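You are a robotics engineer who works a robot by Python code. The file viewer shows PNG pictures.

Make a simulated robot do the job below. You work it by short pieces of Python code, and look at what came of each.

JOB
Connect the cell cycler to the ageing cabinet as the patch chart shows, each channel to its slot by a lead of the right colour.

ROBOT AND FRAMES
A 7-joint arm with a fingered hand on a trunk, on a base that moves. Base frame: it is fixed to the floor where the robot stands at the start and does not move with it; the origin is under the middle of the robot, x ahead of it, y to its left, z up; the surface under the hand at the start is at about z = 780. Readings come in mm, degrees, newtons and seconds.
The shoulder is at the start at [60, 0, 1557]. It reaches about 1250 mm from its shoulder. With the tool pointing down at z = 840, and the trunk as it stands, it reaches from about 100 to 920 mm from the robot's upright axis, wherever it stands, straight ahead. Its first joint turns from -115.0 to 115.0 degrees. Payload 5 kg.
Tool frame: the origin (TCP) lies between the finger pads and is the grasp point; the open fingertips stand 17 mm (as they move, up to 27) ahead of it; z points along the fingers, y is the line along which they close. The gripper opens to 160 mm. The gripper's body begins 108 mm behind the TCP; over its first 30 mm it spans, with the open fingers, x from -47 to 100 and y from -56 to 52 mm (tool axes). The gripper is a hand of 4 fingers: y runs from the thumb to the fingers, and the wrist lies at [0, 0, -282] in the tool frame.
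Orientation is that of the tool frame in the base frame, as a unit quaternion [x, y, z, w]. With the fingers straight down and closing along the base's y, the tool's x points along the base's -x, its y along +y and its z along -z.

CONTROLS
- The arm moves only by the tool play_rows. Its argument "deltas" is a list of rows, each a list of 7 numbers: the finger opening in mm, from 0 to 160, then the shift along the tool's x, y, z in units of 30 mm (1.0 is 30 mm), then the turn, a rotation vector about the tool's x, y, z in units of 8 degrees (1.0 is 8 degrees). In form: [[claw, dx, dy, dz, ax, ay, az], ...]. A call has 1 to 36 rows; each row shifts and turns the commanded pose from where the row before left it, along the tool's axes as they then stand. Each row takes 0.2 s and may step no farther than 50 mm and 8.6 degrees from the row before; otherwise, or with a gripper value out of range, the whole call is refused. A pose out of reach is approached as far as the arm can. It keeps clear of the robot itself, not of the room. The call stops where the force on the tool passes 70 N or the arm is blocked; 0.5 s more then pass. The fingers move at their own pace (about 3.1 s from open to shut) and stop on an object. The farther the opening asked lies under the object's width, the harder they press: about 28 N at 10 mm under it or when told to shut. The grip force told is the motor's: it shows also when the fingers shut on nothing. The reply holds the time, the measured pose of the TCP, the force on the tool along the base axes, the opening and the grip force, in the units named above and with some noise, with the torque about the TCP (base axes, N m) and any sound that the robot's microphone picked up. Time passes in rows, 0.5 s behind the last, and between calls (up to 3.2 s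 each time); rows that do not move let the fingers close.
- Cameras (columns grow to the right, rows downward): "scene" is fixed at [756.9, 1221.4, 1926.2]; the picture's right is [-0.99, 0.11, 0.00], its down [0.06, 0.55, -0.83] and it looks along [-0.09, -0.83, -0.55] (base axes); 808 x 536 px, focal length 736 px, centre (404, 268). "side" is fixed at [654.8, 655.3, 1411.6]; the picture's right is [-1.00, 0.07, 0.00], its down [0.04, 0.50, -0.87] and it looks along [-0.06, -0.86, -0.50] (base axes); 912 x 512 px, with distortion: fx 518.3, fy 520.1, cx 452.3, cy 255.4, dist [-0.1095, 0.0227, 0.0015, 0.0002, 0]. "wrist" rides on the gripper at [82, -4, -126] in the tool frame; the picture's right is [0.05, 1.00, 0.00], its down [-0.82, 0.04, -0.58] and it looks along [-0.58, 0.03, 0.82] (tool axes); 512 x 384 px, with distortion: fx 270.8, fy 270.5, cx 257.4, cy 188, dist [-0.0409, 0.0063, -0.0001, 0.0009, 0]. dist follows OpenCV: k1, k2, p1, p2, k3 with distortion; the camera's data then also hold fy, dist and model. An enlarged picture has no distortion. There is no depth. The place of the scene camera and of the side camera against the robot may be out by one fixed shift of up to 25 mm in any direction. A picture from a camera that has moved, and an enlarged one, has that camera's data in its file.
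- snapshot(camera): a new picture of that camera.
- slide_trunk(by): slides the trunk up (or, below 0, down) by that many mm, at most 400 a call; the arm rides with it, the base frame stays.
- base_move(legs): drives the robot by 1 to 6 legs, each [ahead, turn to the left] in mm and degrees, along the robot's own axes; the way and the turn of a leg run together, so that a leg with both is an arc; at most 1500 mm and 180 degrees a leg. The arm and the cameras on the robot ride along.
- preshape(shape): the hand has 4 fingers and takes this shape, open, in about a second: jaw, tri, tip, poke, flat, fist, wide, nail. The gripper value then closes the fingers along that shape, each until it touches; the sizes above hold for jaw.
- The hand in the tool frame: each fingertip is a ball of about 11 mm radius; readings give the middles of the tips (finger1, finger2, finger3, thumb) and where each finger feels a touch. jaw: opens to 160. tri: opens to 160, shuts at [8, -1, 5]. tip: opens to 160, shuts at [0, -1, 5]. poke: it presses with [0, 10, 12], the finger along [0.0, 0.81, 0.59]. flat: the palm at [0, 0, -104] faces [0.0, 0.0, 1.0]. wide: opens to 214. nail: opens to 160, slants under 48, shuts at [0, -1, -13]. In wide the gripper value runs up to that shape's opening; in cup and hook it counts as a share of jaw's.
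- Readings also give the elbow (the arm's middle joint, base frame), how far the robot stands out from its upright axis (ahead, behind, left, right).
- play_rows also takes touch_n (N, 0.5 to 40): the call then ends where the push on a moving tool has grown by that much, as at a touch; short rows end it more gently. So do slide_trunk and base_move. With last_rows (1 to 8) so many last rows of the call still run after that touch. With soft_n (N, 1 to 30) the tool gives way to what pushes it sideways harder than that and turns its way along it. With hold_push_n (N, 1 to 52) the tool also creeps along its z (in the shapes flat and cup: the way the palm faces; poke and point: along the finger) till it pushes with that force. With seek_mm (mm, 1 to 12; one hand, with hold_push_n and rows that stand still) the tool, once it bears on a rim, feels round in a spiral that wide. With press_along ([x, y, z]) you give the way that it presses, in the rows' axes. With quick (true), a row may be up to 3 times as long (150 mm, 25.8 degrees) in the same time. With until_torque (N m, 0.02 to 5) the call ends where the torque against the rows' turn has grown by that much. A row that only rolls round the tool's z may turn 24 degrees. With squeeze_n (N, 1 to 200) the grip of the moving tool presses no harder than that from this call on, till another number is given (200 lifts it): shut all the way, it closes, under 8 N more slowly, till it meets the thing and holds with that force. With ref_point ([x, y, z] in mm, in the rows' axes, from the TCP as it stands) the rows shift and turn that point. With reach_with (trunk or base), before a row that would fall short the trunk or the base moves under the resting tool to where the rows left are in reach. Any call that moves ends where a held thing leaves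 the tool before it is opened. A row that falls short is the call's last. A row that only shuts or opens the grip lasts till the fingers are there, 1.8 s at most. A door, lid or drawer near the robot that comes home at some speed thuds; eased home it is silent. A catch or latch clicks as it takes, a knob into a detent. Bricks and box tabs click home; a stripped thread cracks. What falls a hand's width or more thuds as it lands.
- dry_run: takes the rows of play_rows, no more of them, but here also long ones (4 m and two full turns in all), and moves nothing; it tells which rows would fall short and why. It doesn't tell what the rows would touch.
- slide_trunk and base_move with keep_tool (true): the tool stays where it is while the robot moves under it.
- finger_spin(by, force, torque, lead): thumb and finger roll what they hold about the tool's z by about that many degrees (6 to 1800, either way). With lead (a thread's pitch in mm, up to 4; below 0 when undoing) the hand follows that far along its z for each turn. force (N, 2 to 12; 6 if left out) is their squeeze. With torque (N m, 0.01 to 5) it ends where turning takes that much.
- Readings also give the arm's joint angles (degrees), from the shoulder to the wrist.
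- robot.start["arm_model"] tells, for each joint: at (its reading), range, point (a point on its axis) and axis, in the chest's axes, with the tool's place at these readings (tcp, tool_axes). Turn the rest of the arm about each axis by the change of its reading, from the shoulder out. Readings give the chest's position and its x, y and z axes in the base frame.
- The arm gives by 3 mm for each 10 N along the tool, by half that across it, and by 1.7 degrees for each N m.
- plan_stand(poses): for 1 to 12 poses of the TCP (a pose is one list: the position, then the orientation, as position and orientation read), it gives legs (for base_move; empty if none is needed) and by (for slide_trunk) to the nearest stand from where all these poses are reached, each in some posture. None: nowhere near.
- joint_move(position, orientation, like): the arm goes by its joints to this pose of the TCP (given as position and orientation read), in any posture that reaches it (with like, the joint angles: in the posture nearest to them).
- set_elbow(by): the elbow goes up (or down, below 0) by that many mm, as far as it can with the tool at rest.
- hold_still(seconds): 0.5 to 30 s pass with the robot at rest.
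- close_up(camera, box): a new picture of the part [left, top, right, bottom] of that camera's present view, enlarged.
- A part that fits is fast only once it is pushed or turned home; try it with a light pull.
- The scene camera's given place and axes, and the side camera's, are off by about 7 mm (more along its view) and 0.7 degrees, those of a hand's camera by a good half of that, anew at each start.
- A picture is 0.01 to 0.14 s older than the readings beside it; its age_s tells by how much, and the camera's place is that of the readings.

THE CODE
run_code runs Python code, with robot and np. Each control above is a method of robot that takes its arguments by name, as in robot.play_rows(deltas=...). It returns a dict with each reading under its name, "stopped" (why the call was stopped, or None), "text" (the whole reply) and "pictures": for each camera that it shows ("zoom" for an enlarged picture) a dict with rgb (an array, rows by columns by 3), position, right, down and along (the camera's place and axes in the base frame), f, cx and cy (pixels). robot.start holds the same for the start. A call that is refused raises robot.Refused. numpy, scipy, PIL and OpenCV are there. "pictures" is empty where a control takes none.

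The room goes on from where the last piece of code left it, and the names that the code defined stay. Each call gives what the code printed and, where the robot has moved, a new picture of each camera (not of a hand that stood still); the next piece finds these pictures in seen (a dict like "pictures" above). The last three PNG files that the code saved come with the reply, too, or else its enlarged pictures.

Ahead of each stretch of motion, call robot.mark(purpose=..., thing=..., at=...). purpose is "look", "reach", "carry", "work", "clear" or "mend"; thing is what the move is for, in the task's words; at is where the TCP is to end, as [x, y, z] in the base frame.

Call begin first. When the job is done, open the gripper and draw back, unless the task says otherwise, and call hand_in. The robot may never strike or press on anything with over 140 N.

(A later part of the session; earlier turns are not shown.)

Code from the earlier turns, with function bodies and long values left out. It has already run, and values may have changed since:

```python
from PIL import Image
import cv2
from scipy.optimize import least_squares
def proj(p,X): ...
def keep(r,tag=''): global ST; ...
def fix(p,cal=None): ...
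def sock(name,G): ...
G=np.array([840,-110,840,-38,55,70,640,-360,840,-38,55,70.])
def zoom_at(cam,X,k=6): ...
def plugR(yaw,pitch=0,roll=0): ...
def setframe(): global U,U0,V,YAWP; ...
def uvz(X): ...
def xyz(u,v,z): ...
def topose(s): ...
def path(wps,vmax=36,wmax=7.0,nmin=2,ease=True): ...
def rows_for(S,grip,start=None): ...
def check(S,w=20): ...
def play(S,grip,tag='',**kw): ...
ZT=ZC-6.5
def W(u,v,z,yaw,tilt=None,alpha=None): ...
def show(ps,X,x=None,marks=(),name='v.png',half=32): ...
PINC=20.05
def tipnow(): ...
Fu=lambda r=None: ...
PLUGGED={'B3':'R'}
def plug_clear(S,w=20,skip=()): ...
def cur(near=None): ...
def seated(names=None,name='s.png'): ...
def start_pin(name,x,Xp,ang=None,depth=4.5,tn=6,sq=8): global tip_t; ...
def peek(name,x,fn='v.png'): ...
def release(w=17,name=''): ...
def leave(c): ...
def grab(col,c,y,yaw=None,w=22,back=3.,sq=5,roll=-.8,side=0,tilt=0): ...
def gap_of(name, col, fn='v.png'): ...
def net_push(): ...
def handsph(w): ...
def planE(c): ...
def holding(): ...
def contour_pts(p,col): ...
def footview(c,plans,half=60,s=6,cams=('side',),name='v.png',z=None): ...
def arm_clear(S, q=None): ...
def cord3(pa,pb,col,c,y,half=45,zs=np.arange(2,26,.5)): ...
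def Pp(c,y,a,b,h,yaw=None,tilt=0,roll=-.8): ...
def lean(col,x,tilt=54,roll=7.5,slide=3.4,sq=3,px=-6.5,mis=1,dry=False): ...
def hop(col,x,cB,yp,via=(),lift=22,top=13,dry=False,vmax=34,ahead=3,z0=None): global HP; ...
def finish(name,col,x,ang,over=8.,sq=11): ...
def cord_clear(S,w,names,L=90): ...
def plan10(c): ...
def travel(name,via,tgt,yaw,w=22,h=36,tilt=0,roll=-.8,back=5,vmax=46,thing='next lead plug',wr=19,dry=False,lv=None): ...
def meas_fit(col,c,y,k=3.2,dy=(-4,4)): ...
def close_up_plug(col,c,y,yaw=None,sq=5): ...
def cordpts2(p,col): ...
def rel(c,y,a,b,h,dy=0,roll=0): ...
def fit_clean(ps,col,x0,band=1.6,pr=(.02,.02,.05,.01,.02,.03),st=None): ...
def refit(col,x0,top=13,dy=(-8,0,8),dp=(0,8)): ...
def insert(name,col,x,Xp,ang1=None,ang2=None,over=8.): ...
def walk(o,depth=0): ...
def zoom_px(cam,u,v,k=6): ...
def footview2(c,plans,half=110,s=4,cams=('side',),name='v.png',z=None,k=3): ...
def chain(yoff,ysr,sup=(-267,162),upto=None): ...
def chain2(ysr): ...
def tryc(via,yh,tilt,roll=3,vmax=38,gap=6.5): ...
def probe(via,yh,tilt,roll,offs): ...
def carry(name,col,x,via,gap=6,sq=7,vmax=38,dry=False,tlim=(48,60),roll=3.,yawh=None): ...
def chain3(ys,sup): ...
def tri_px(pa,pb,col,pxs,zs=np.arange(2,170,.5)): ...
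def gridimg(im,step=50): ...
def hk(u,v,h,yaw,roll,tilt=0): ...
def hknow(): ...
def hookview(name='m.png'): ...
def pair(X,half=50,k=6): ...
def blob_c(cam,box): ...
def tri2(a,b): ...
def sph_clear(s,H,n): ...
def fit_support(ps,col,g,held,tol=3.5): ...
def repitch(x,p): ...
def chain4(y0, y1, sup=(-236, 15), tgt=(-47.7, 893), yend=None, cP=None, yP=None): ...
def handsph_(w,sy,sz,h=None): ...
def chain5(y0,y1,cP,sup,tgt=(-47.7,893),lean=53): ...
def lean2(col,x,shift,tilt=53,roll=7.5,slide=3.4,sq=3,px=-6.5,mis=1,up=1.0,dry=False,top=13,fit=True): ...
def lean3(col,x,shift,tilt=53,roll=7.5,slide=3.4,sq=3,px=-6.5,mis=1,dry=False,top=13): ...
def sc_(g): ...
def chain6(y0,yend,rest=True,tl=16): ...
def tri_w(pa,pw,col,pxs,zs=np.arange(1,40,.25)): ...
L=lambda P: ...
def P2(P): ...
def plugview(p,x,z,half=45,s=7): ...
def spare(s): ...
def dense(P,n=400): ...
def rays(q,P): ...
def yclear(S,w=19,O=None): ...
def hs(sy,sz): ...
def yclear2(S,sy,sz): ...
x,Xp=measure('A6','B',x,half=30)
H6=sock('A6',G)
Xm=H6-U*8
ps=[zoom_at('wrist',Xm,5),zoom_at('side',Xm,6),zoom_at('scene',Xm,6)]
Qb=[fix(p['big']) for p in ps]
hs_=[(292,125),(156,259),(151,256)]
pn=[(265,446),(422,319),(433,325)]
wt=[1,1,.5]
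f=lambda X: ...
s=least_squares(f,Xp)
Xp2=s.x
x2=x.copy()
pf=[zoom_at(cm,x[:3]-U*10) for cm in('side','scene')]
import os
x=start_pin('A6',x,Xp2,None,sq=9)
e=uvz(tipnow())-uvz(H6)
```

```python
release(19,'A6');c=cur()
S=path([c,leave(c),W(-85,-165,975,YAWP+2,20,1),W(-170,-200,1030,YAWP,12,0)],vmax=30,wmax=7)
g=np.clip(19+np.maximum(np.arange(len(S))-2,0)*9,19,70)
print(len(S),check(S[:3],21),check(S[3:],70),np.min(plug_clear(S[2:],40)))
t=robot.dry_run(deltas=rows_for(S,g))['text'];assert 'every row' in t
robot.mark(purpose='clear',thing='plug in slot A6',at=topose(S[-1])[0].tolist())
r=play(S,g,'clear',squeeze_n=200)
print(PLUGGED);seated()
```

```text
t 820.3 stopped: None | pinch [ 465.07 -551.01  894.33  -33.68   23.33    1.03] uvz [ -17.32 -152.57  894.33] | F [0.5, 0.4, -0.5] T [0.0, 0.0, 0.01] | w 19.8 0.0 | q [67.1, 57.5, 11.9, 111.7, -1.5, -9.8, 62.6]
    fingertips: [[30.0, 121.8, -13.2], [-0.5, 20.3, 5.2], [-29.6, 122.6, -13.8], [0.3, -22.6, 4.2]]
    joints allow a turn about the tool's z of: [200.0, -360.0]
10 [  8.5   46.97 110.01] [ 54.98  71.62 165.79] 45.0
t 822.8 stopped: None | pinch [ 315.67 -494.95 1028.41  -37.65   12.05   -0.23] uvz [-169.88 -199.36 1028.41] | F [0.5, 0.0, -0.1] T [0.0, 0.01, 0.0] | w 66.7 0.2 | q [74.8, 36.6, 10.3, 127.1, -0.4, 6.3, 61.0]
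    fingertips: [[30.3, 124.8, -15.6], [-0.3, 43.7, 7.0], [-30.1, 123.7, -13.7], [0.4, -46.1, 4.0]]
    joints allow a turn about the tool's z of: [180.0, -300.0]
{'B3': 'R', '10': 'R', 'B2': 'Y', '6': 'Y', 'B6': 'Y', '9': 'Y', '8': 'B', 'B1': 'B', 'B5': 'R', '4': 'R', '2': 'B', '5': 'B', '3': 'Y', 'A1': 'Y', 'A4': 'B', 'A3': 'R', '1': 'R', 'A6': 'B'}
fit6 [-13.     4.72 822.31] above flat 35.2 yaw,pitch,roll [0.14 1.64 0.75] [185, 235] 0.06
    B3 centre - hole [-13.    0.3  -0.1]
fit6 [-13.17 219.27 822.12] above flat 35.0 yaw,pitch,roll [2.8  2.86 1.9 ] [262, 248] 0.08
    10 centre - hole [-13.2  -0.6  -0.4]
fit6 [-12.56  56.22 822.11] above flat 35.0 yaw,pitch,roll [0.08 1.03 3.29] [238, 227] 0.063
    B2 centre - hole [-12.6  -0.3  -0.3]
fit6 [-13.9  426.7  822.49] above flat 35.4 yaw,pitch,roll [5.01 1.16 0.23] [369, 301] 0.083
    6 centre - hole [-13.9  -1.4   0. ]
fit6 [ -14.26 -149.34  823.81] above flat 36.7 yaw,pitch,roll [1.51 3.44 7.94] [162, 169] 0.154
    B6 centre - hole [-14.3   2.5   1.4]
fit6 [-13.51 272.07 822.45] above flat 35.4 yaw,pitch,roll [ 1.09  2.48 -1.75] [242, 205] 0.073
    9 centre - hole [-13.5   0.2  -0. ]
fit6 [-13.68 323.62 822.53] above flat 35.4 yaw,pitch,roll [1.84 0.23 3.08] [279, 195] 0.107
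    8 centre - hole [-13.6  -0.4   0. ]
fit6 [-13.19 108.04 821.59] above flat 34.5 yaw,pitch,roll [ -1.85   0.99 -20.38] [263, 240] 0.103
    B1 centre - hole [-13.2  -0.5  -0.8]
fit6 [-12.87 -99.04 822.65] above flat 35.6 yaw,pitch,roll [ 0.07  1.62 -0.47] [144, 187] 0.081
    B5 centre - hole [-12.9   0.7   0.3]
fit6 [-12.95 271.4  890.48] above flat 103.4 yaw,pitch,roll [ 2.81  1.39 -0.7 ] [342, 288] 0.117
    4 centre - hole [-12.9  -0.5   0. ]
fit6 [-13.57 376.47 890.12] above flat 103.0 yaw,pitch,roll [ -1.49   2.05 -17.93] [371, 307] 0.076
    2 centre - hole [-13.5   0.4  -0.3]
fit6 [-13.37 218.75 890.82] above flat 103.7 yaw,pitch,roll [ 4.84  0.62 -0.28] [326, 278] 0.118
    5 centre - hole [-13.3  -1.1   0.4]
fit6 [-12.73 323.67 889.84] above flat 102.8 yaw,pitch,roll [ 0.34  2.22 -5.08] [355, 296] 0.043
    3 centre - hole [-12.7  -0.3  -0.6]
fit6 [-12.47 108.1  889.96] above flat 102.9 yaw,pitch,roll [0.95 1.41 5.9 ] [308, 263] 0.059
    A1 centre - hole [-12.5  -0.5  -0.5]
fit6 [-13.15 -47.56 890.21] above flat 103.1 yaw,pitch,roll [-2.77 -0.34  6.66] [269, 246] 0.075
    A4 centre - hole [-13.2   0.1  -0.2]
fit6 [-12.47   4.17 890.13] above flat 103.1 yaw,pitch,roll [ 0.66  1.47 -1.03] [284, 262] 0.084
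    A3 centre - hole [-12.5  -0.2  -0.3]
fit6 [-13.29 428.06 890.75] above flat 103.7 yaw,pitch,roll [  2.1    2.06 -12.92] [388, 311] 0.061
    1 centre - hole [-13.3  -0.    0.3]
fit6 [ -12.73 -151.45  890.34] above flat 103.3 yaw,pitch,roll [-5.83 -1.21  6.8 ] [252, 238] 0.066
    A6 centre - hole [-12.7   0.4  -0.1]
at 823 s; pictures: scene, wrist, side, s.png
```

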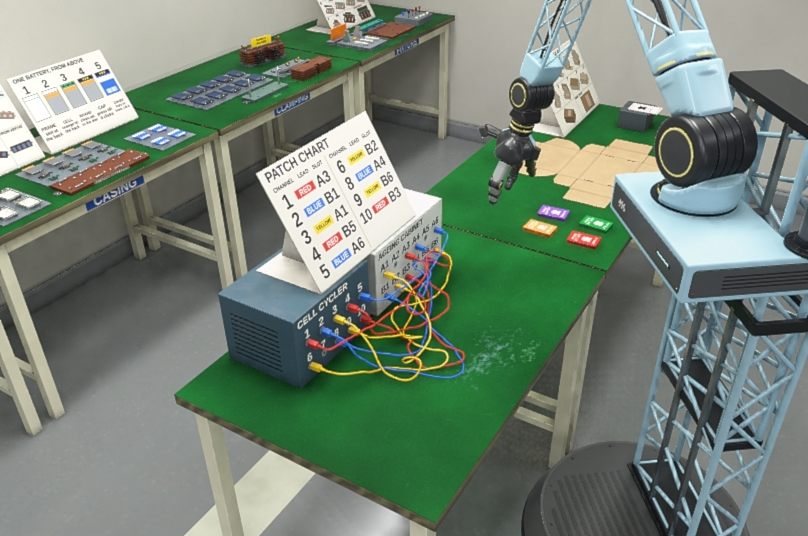

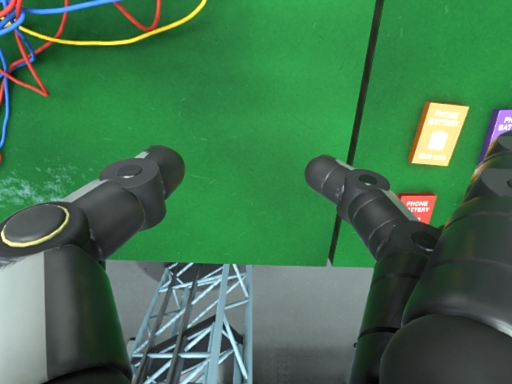

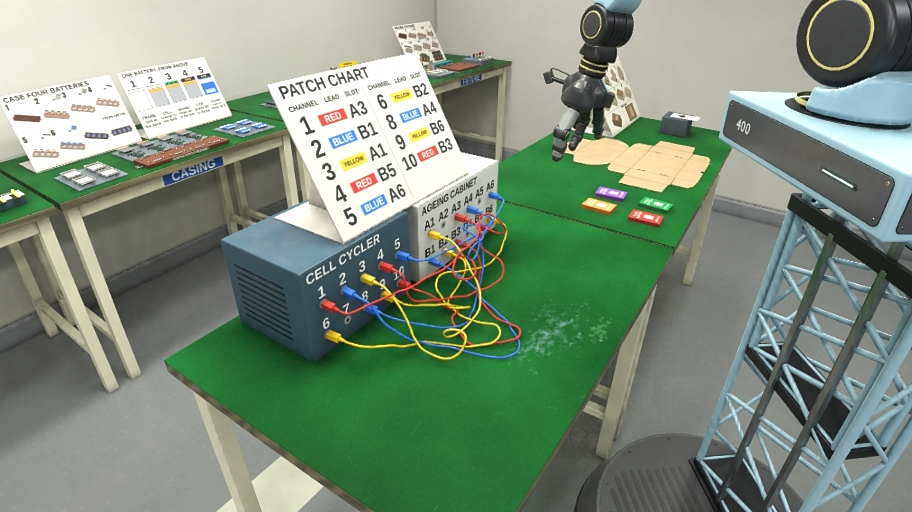

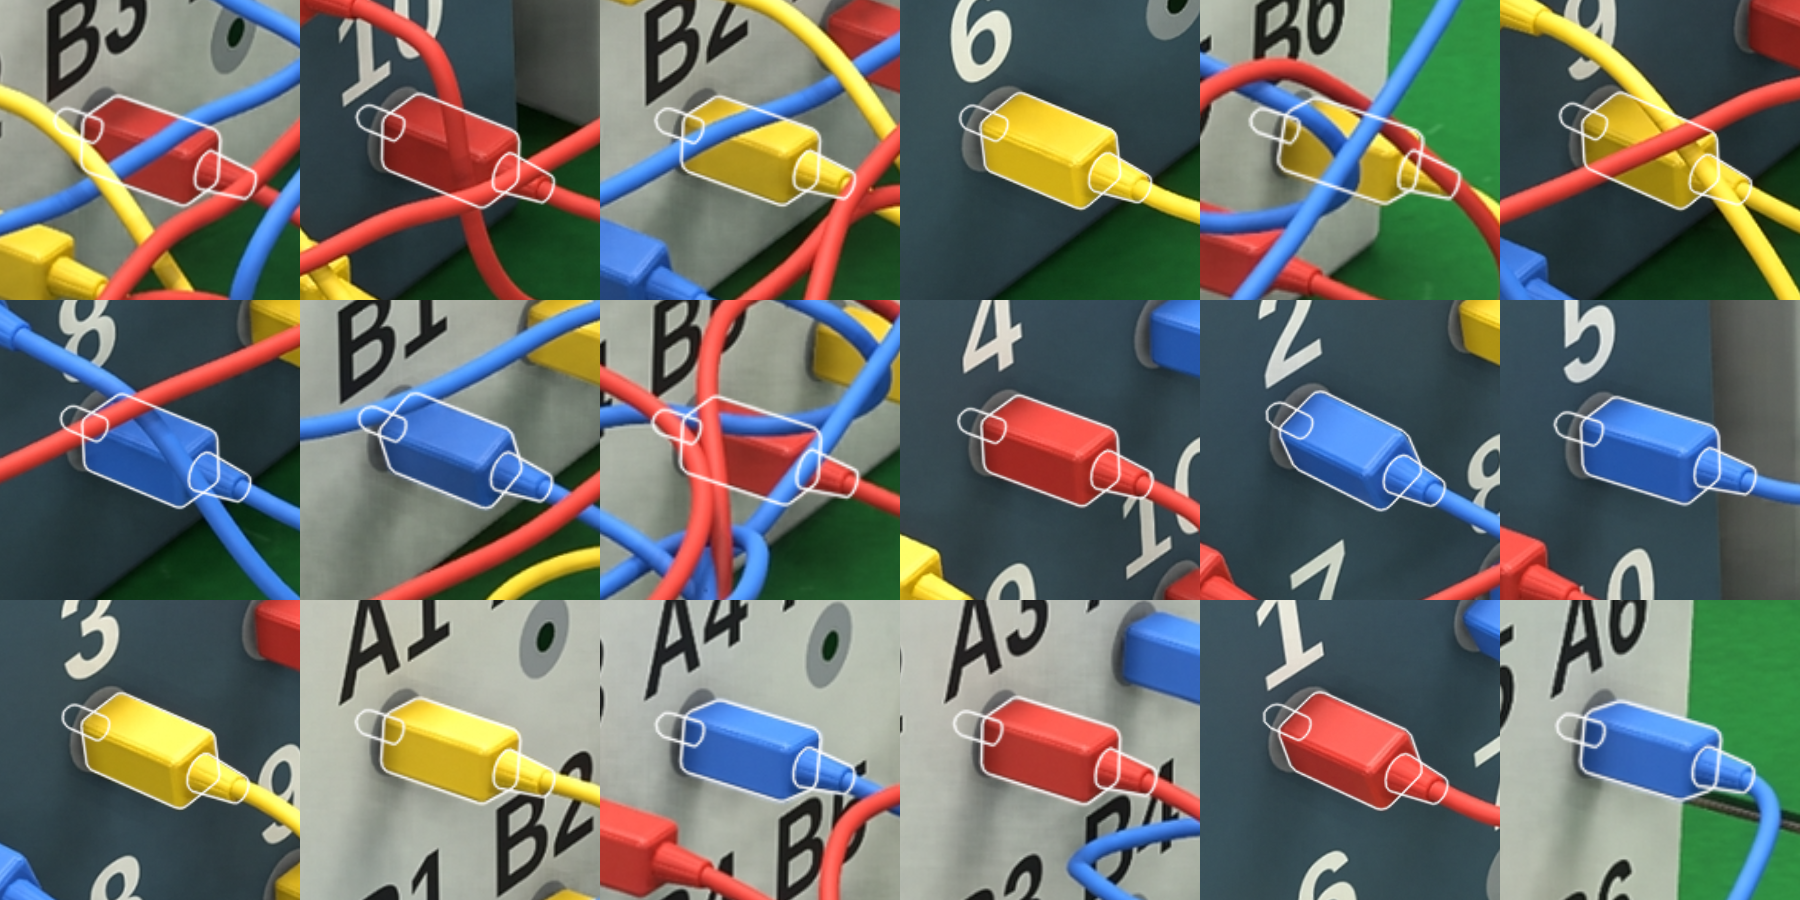

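```python
p=robot.close_up(camera='side',box=[250,40,490,250])['pictures']['zoom'];Image.fromarray(p['rgb']).save('c.png')
def mosaic(cam,x0,y0,x1,y1,k=6.5):
    full=fix(dict(robot.snapshot(camera=cam)['pictures'][cam],cam=cam))
    ctr=zoom_px(cam,(x0+x1)/2,(y0+y1)/2,2);qc=fix(ctr)
    Wd,Hh=int((x1-x0)*k),int((y1-y0)*k);f=qc['f']/2*k*1.0
    xx,yy=np.meshgrid(np.arange(Wd)-Wd/2,np.arange(Hh)-Hh/2)
    X0=xyz(-110,130,ZT+45);al=X0-qc['position'];al/=np.linalg.norm(al);rt=np.cross(al,[0,0,1]);rt/=np.linalg.norm(rt);dn=np.cross(al,rt)
    f=518*k;P=qc['position']+1000*(al+xx.reshape(-1,1)/f*rt+yy.reshape(-1,1)/f*dn);out=np.zeros((Hh,Wd,3),np.uint8)
    for cx_ in np.arange(x0+50,x1+40,110):
        for cy_ in np.arange(y0+20,y1+30,60):
            t=zoom_px(cam,cx_,cy_,6);uv=proj(fix(t),P).astype(np.float32);h,w=t['rgb'].shape[:2]
            im=cv2.remap(t['rgb'],uv[:,0].reshape(Hh,Wd),uv[:,1].reshape(Hh,Wd),cv2.INTER_CUBIC)
            m=((uv[:,0]>1)&(uv[:,0]<w-2)&(uv[:,1]>1)&(uv[:,1]<h-2)).reshape(Hh,Wd);out[m]=im[m]
    return out
Image.fromarray(mosaic('side',300,170,560,390)).save('a.png')
```

```text
at 823 s; pictures: c.png, a.png
```

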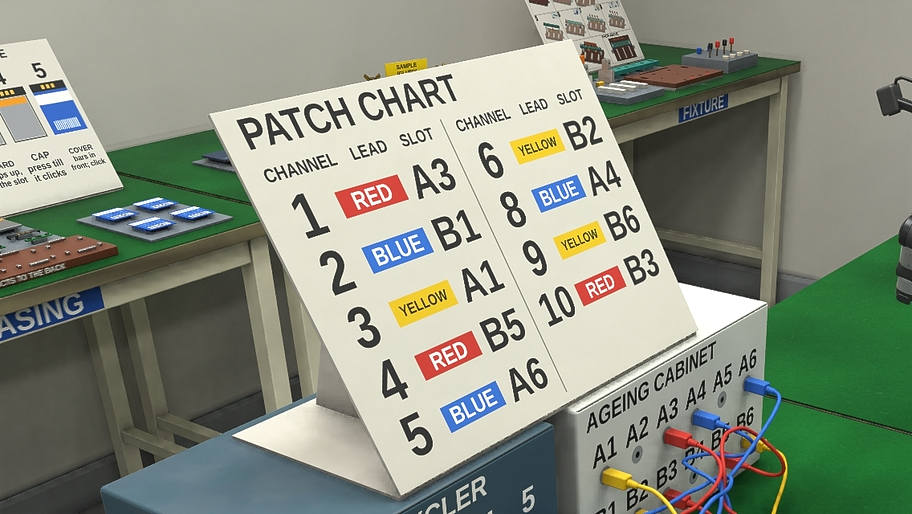

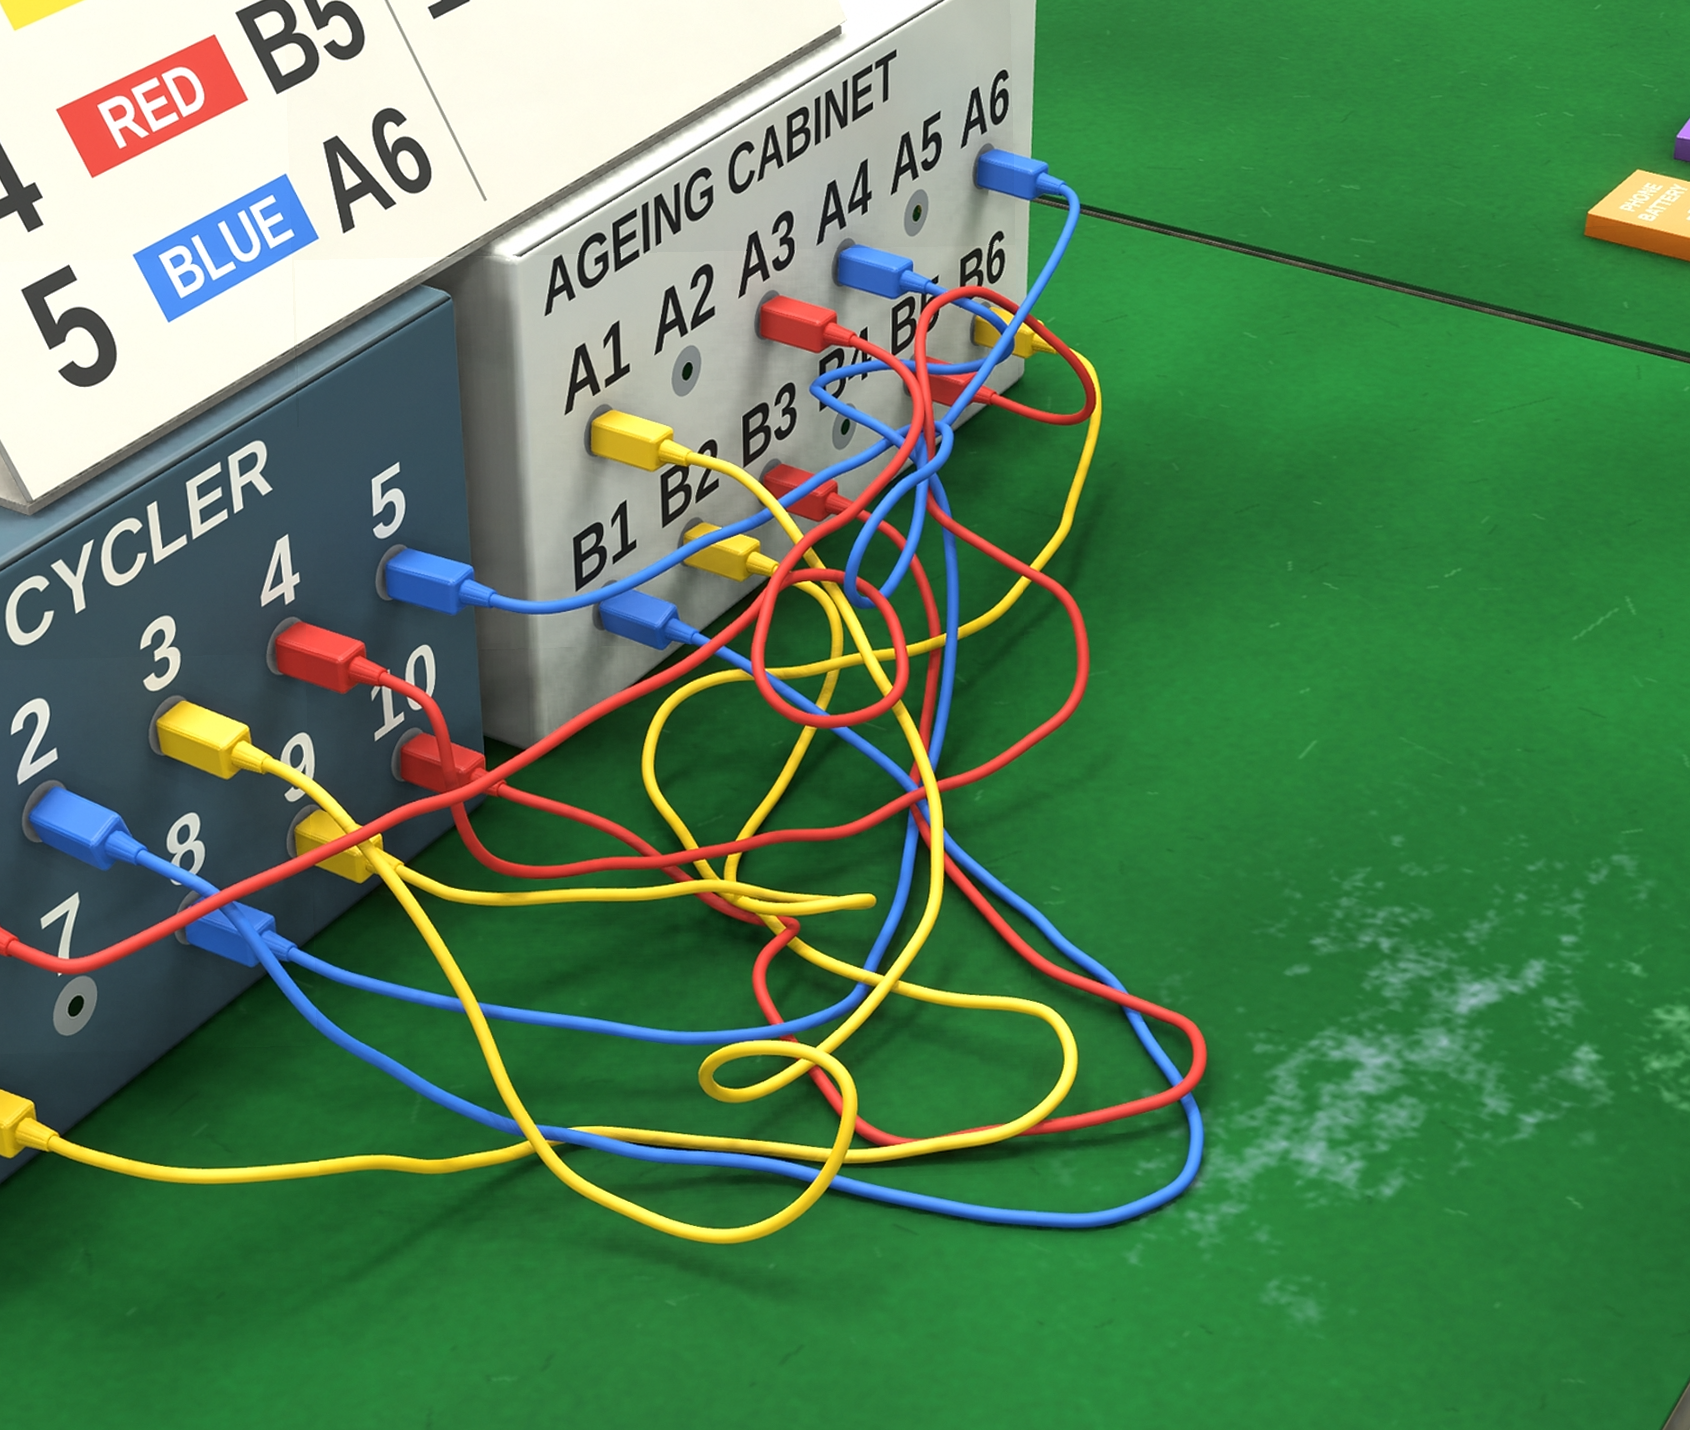

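```python
X1=xyz(-105,175,ZT+10);X2=xyz(-70,20,ZT+75)
ps=[zoom_at('side',X1,8),zoom_at('scene',X1,10)];show(ps,X1,None,half=55,name='t.png');a=np.array(Image.open('t.png'))[:,:1200]
ps2=[zoom_at('side',X2,8),zoom_at('scene',X2,10)];show(ps2,X2,None,half=55,name='t.png');b=np.array(Image.open('t.png'))[:,:1200]
Image.fromarray(np.vstack([a,b])).resize((1500,1500),Image.BICUBIC).save('t.png')
pw=robot.close_up(camera='wrist',box=[0,0,140,105])['pictures']['zoom'];Image.fromarray(pw['rgb']).resize((1024,768),Image.BICUBIC).save('w.png')
```

```text
at 823 s; pictures: t.png, w.png
```

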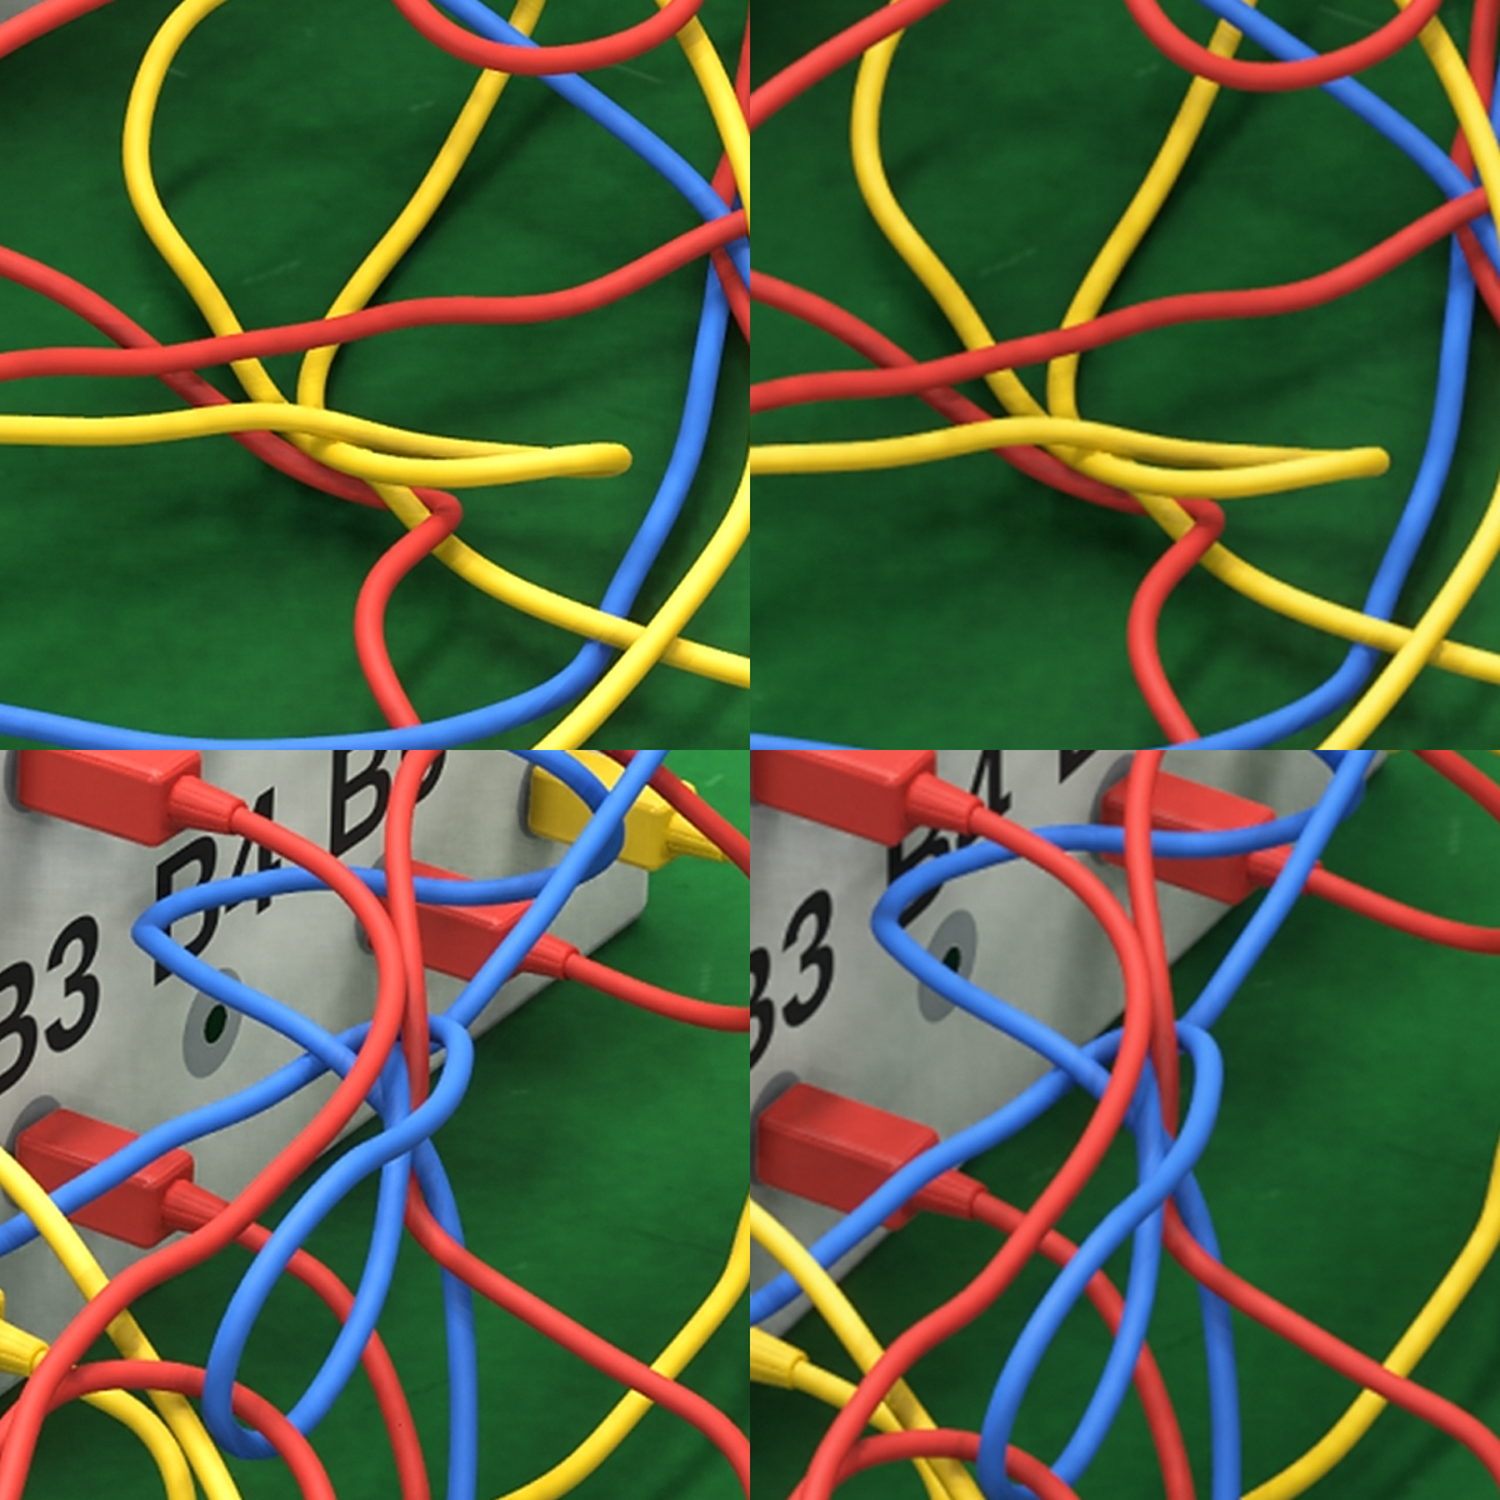

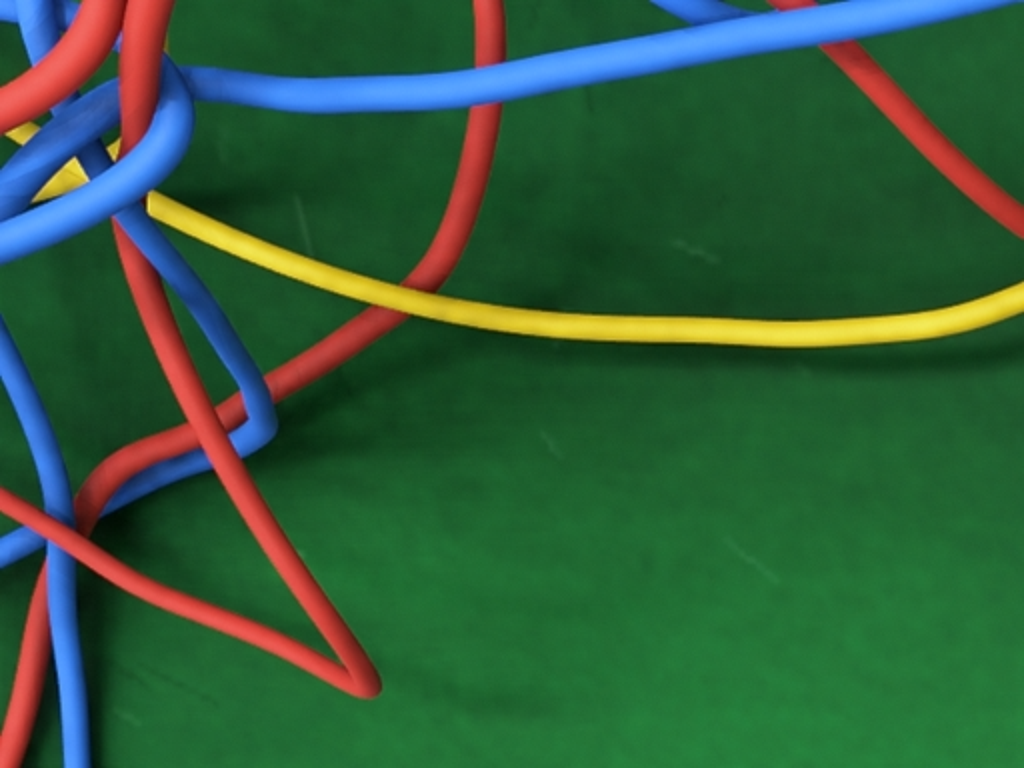

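Request:
hand_in()

```text
Handed in.
```

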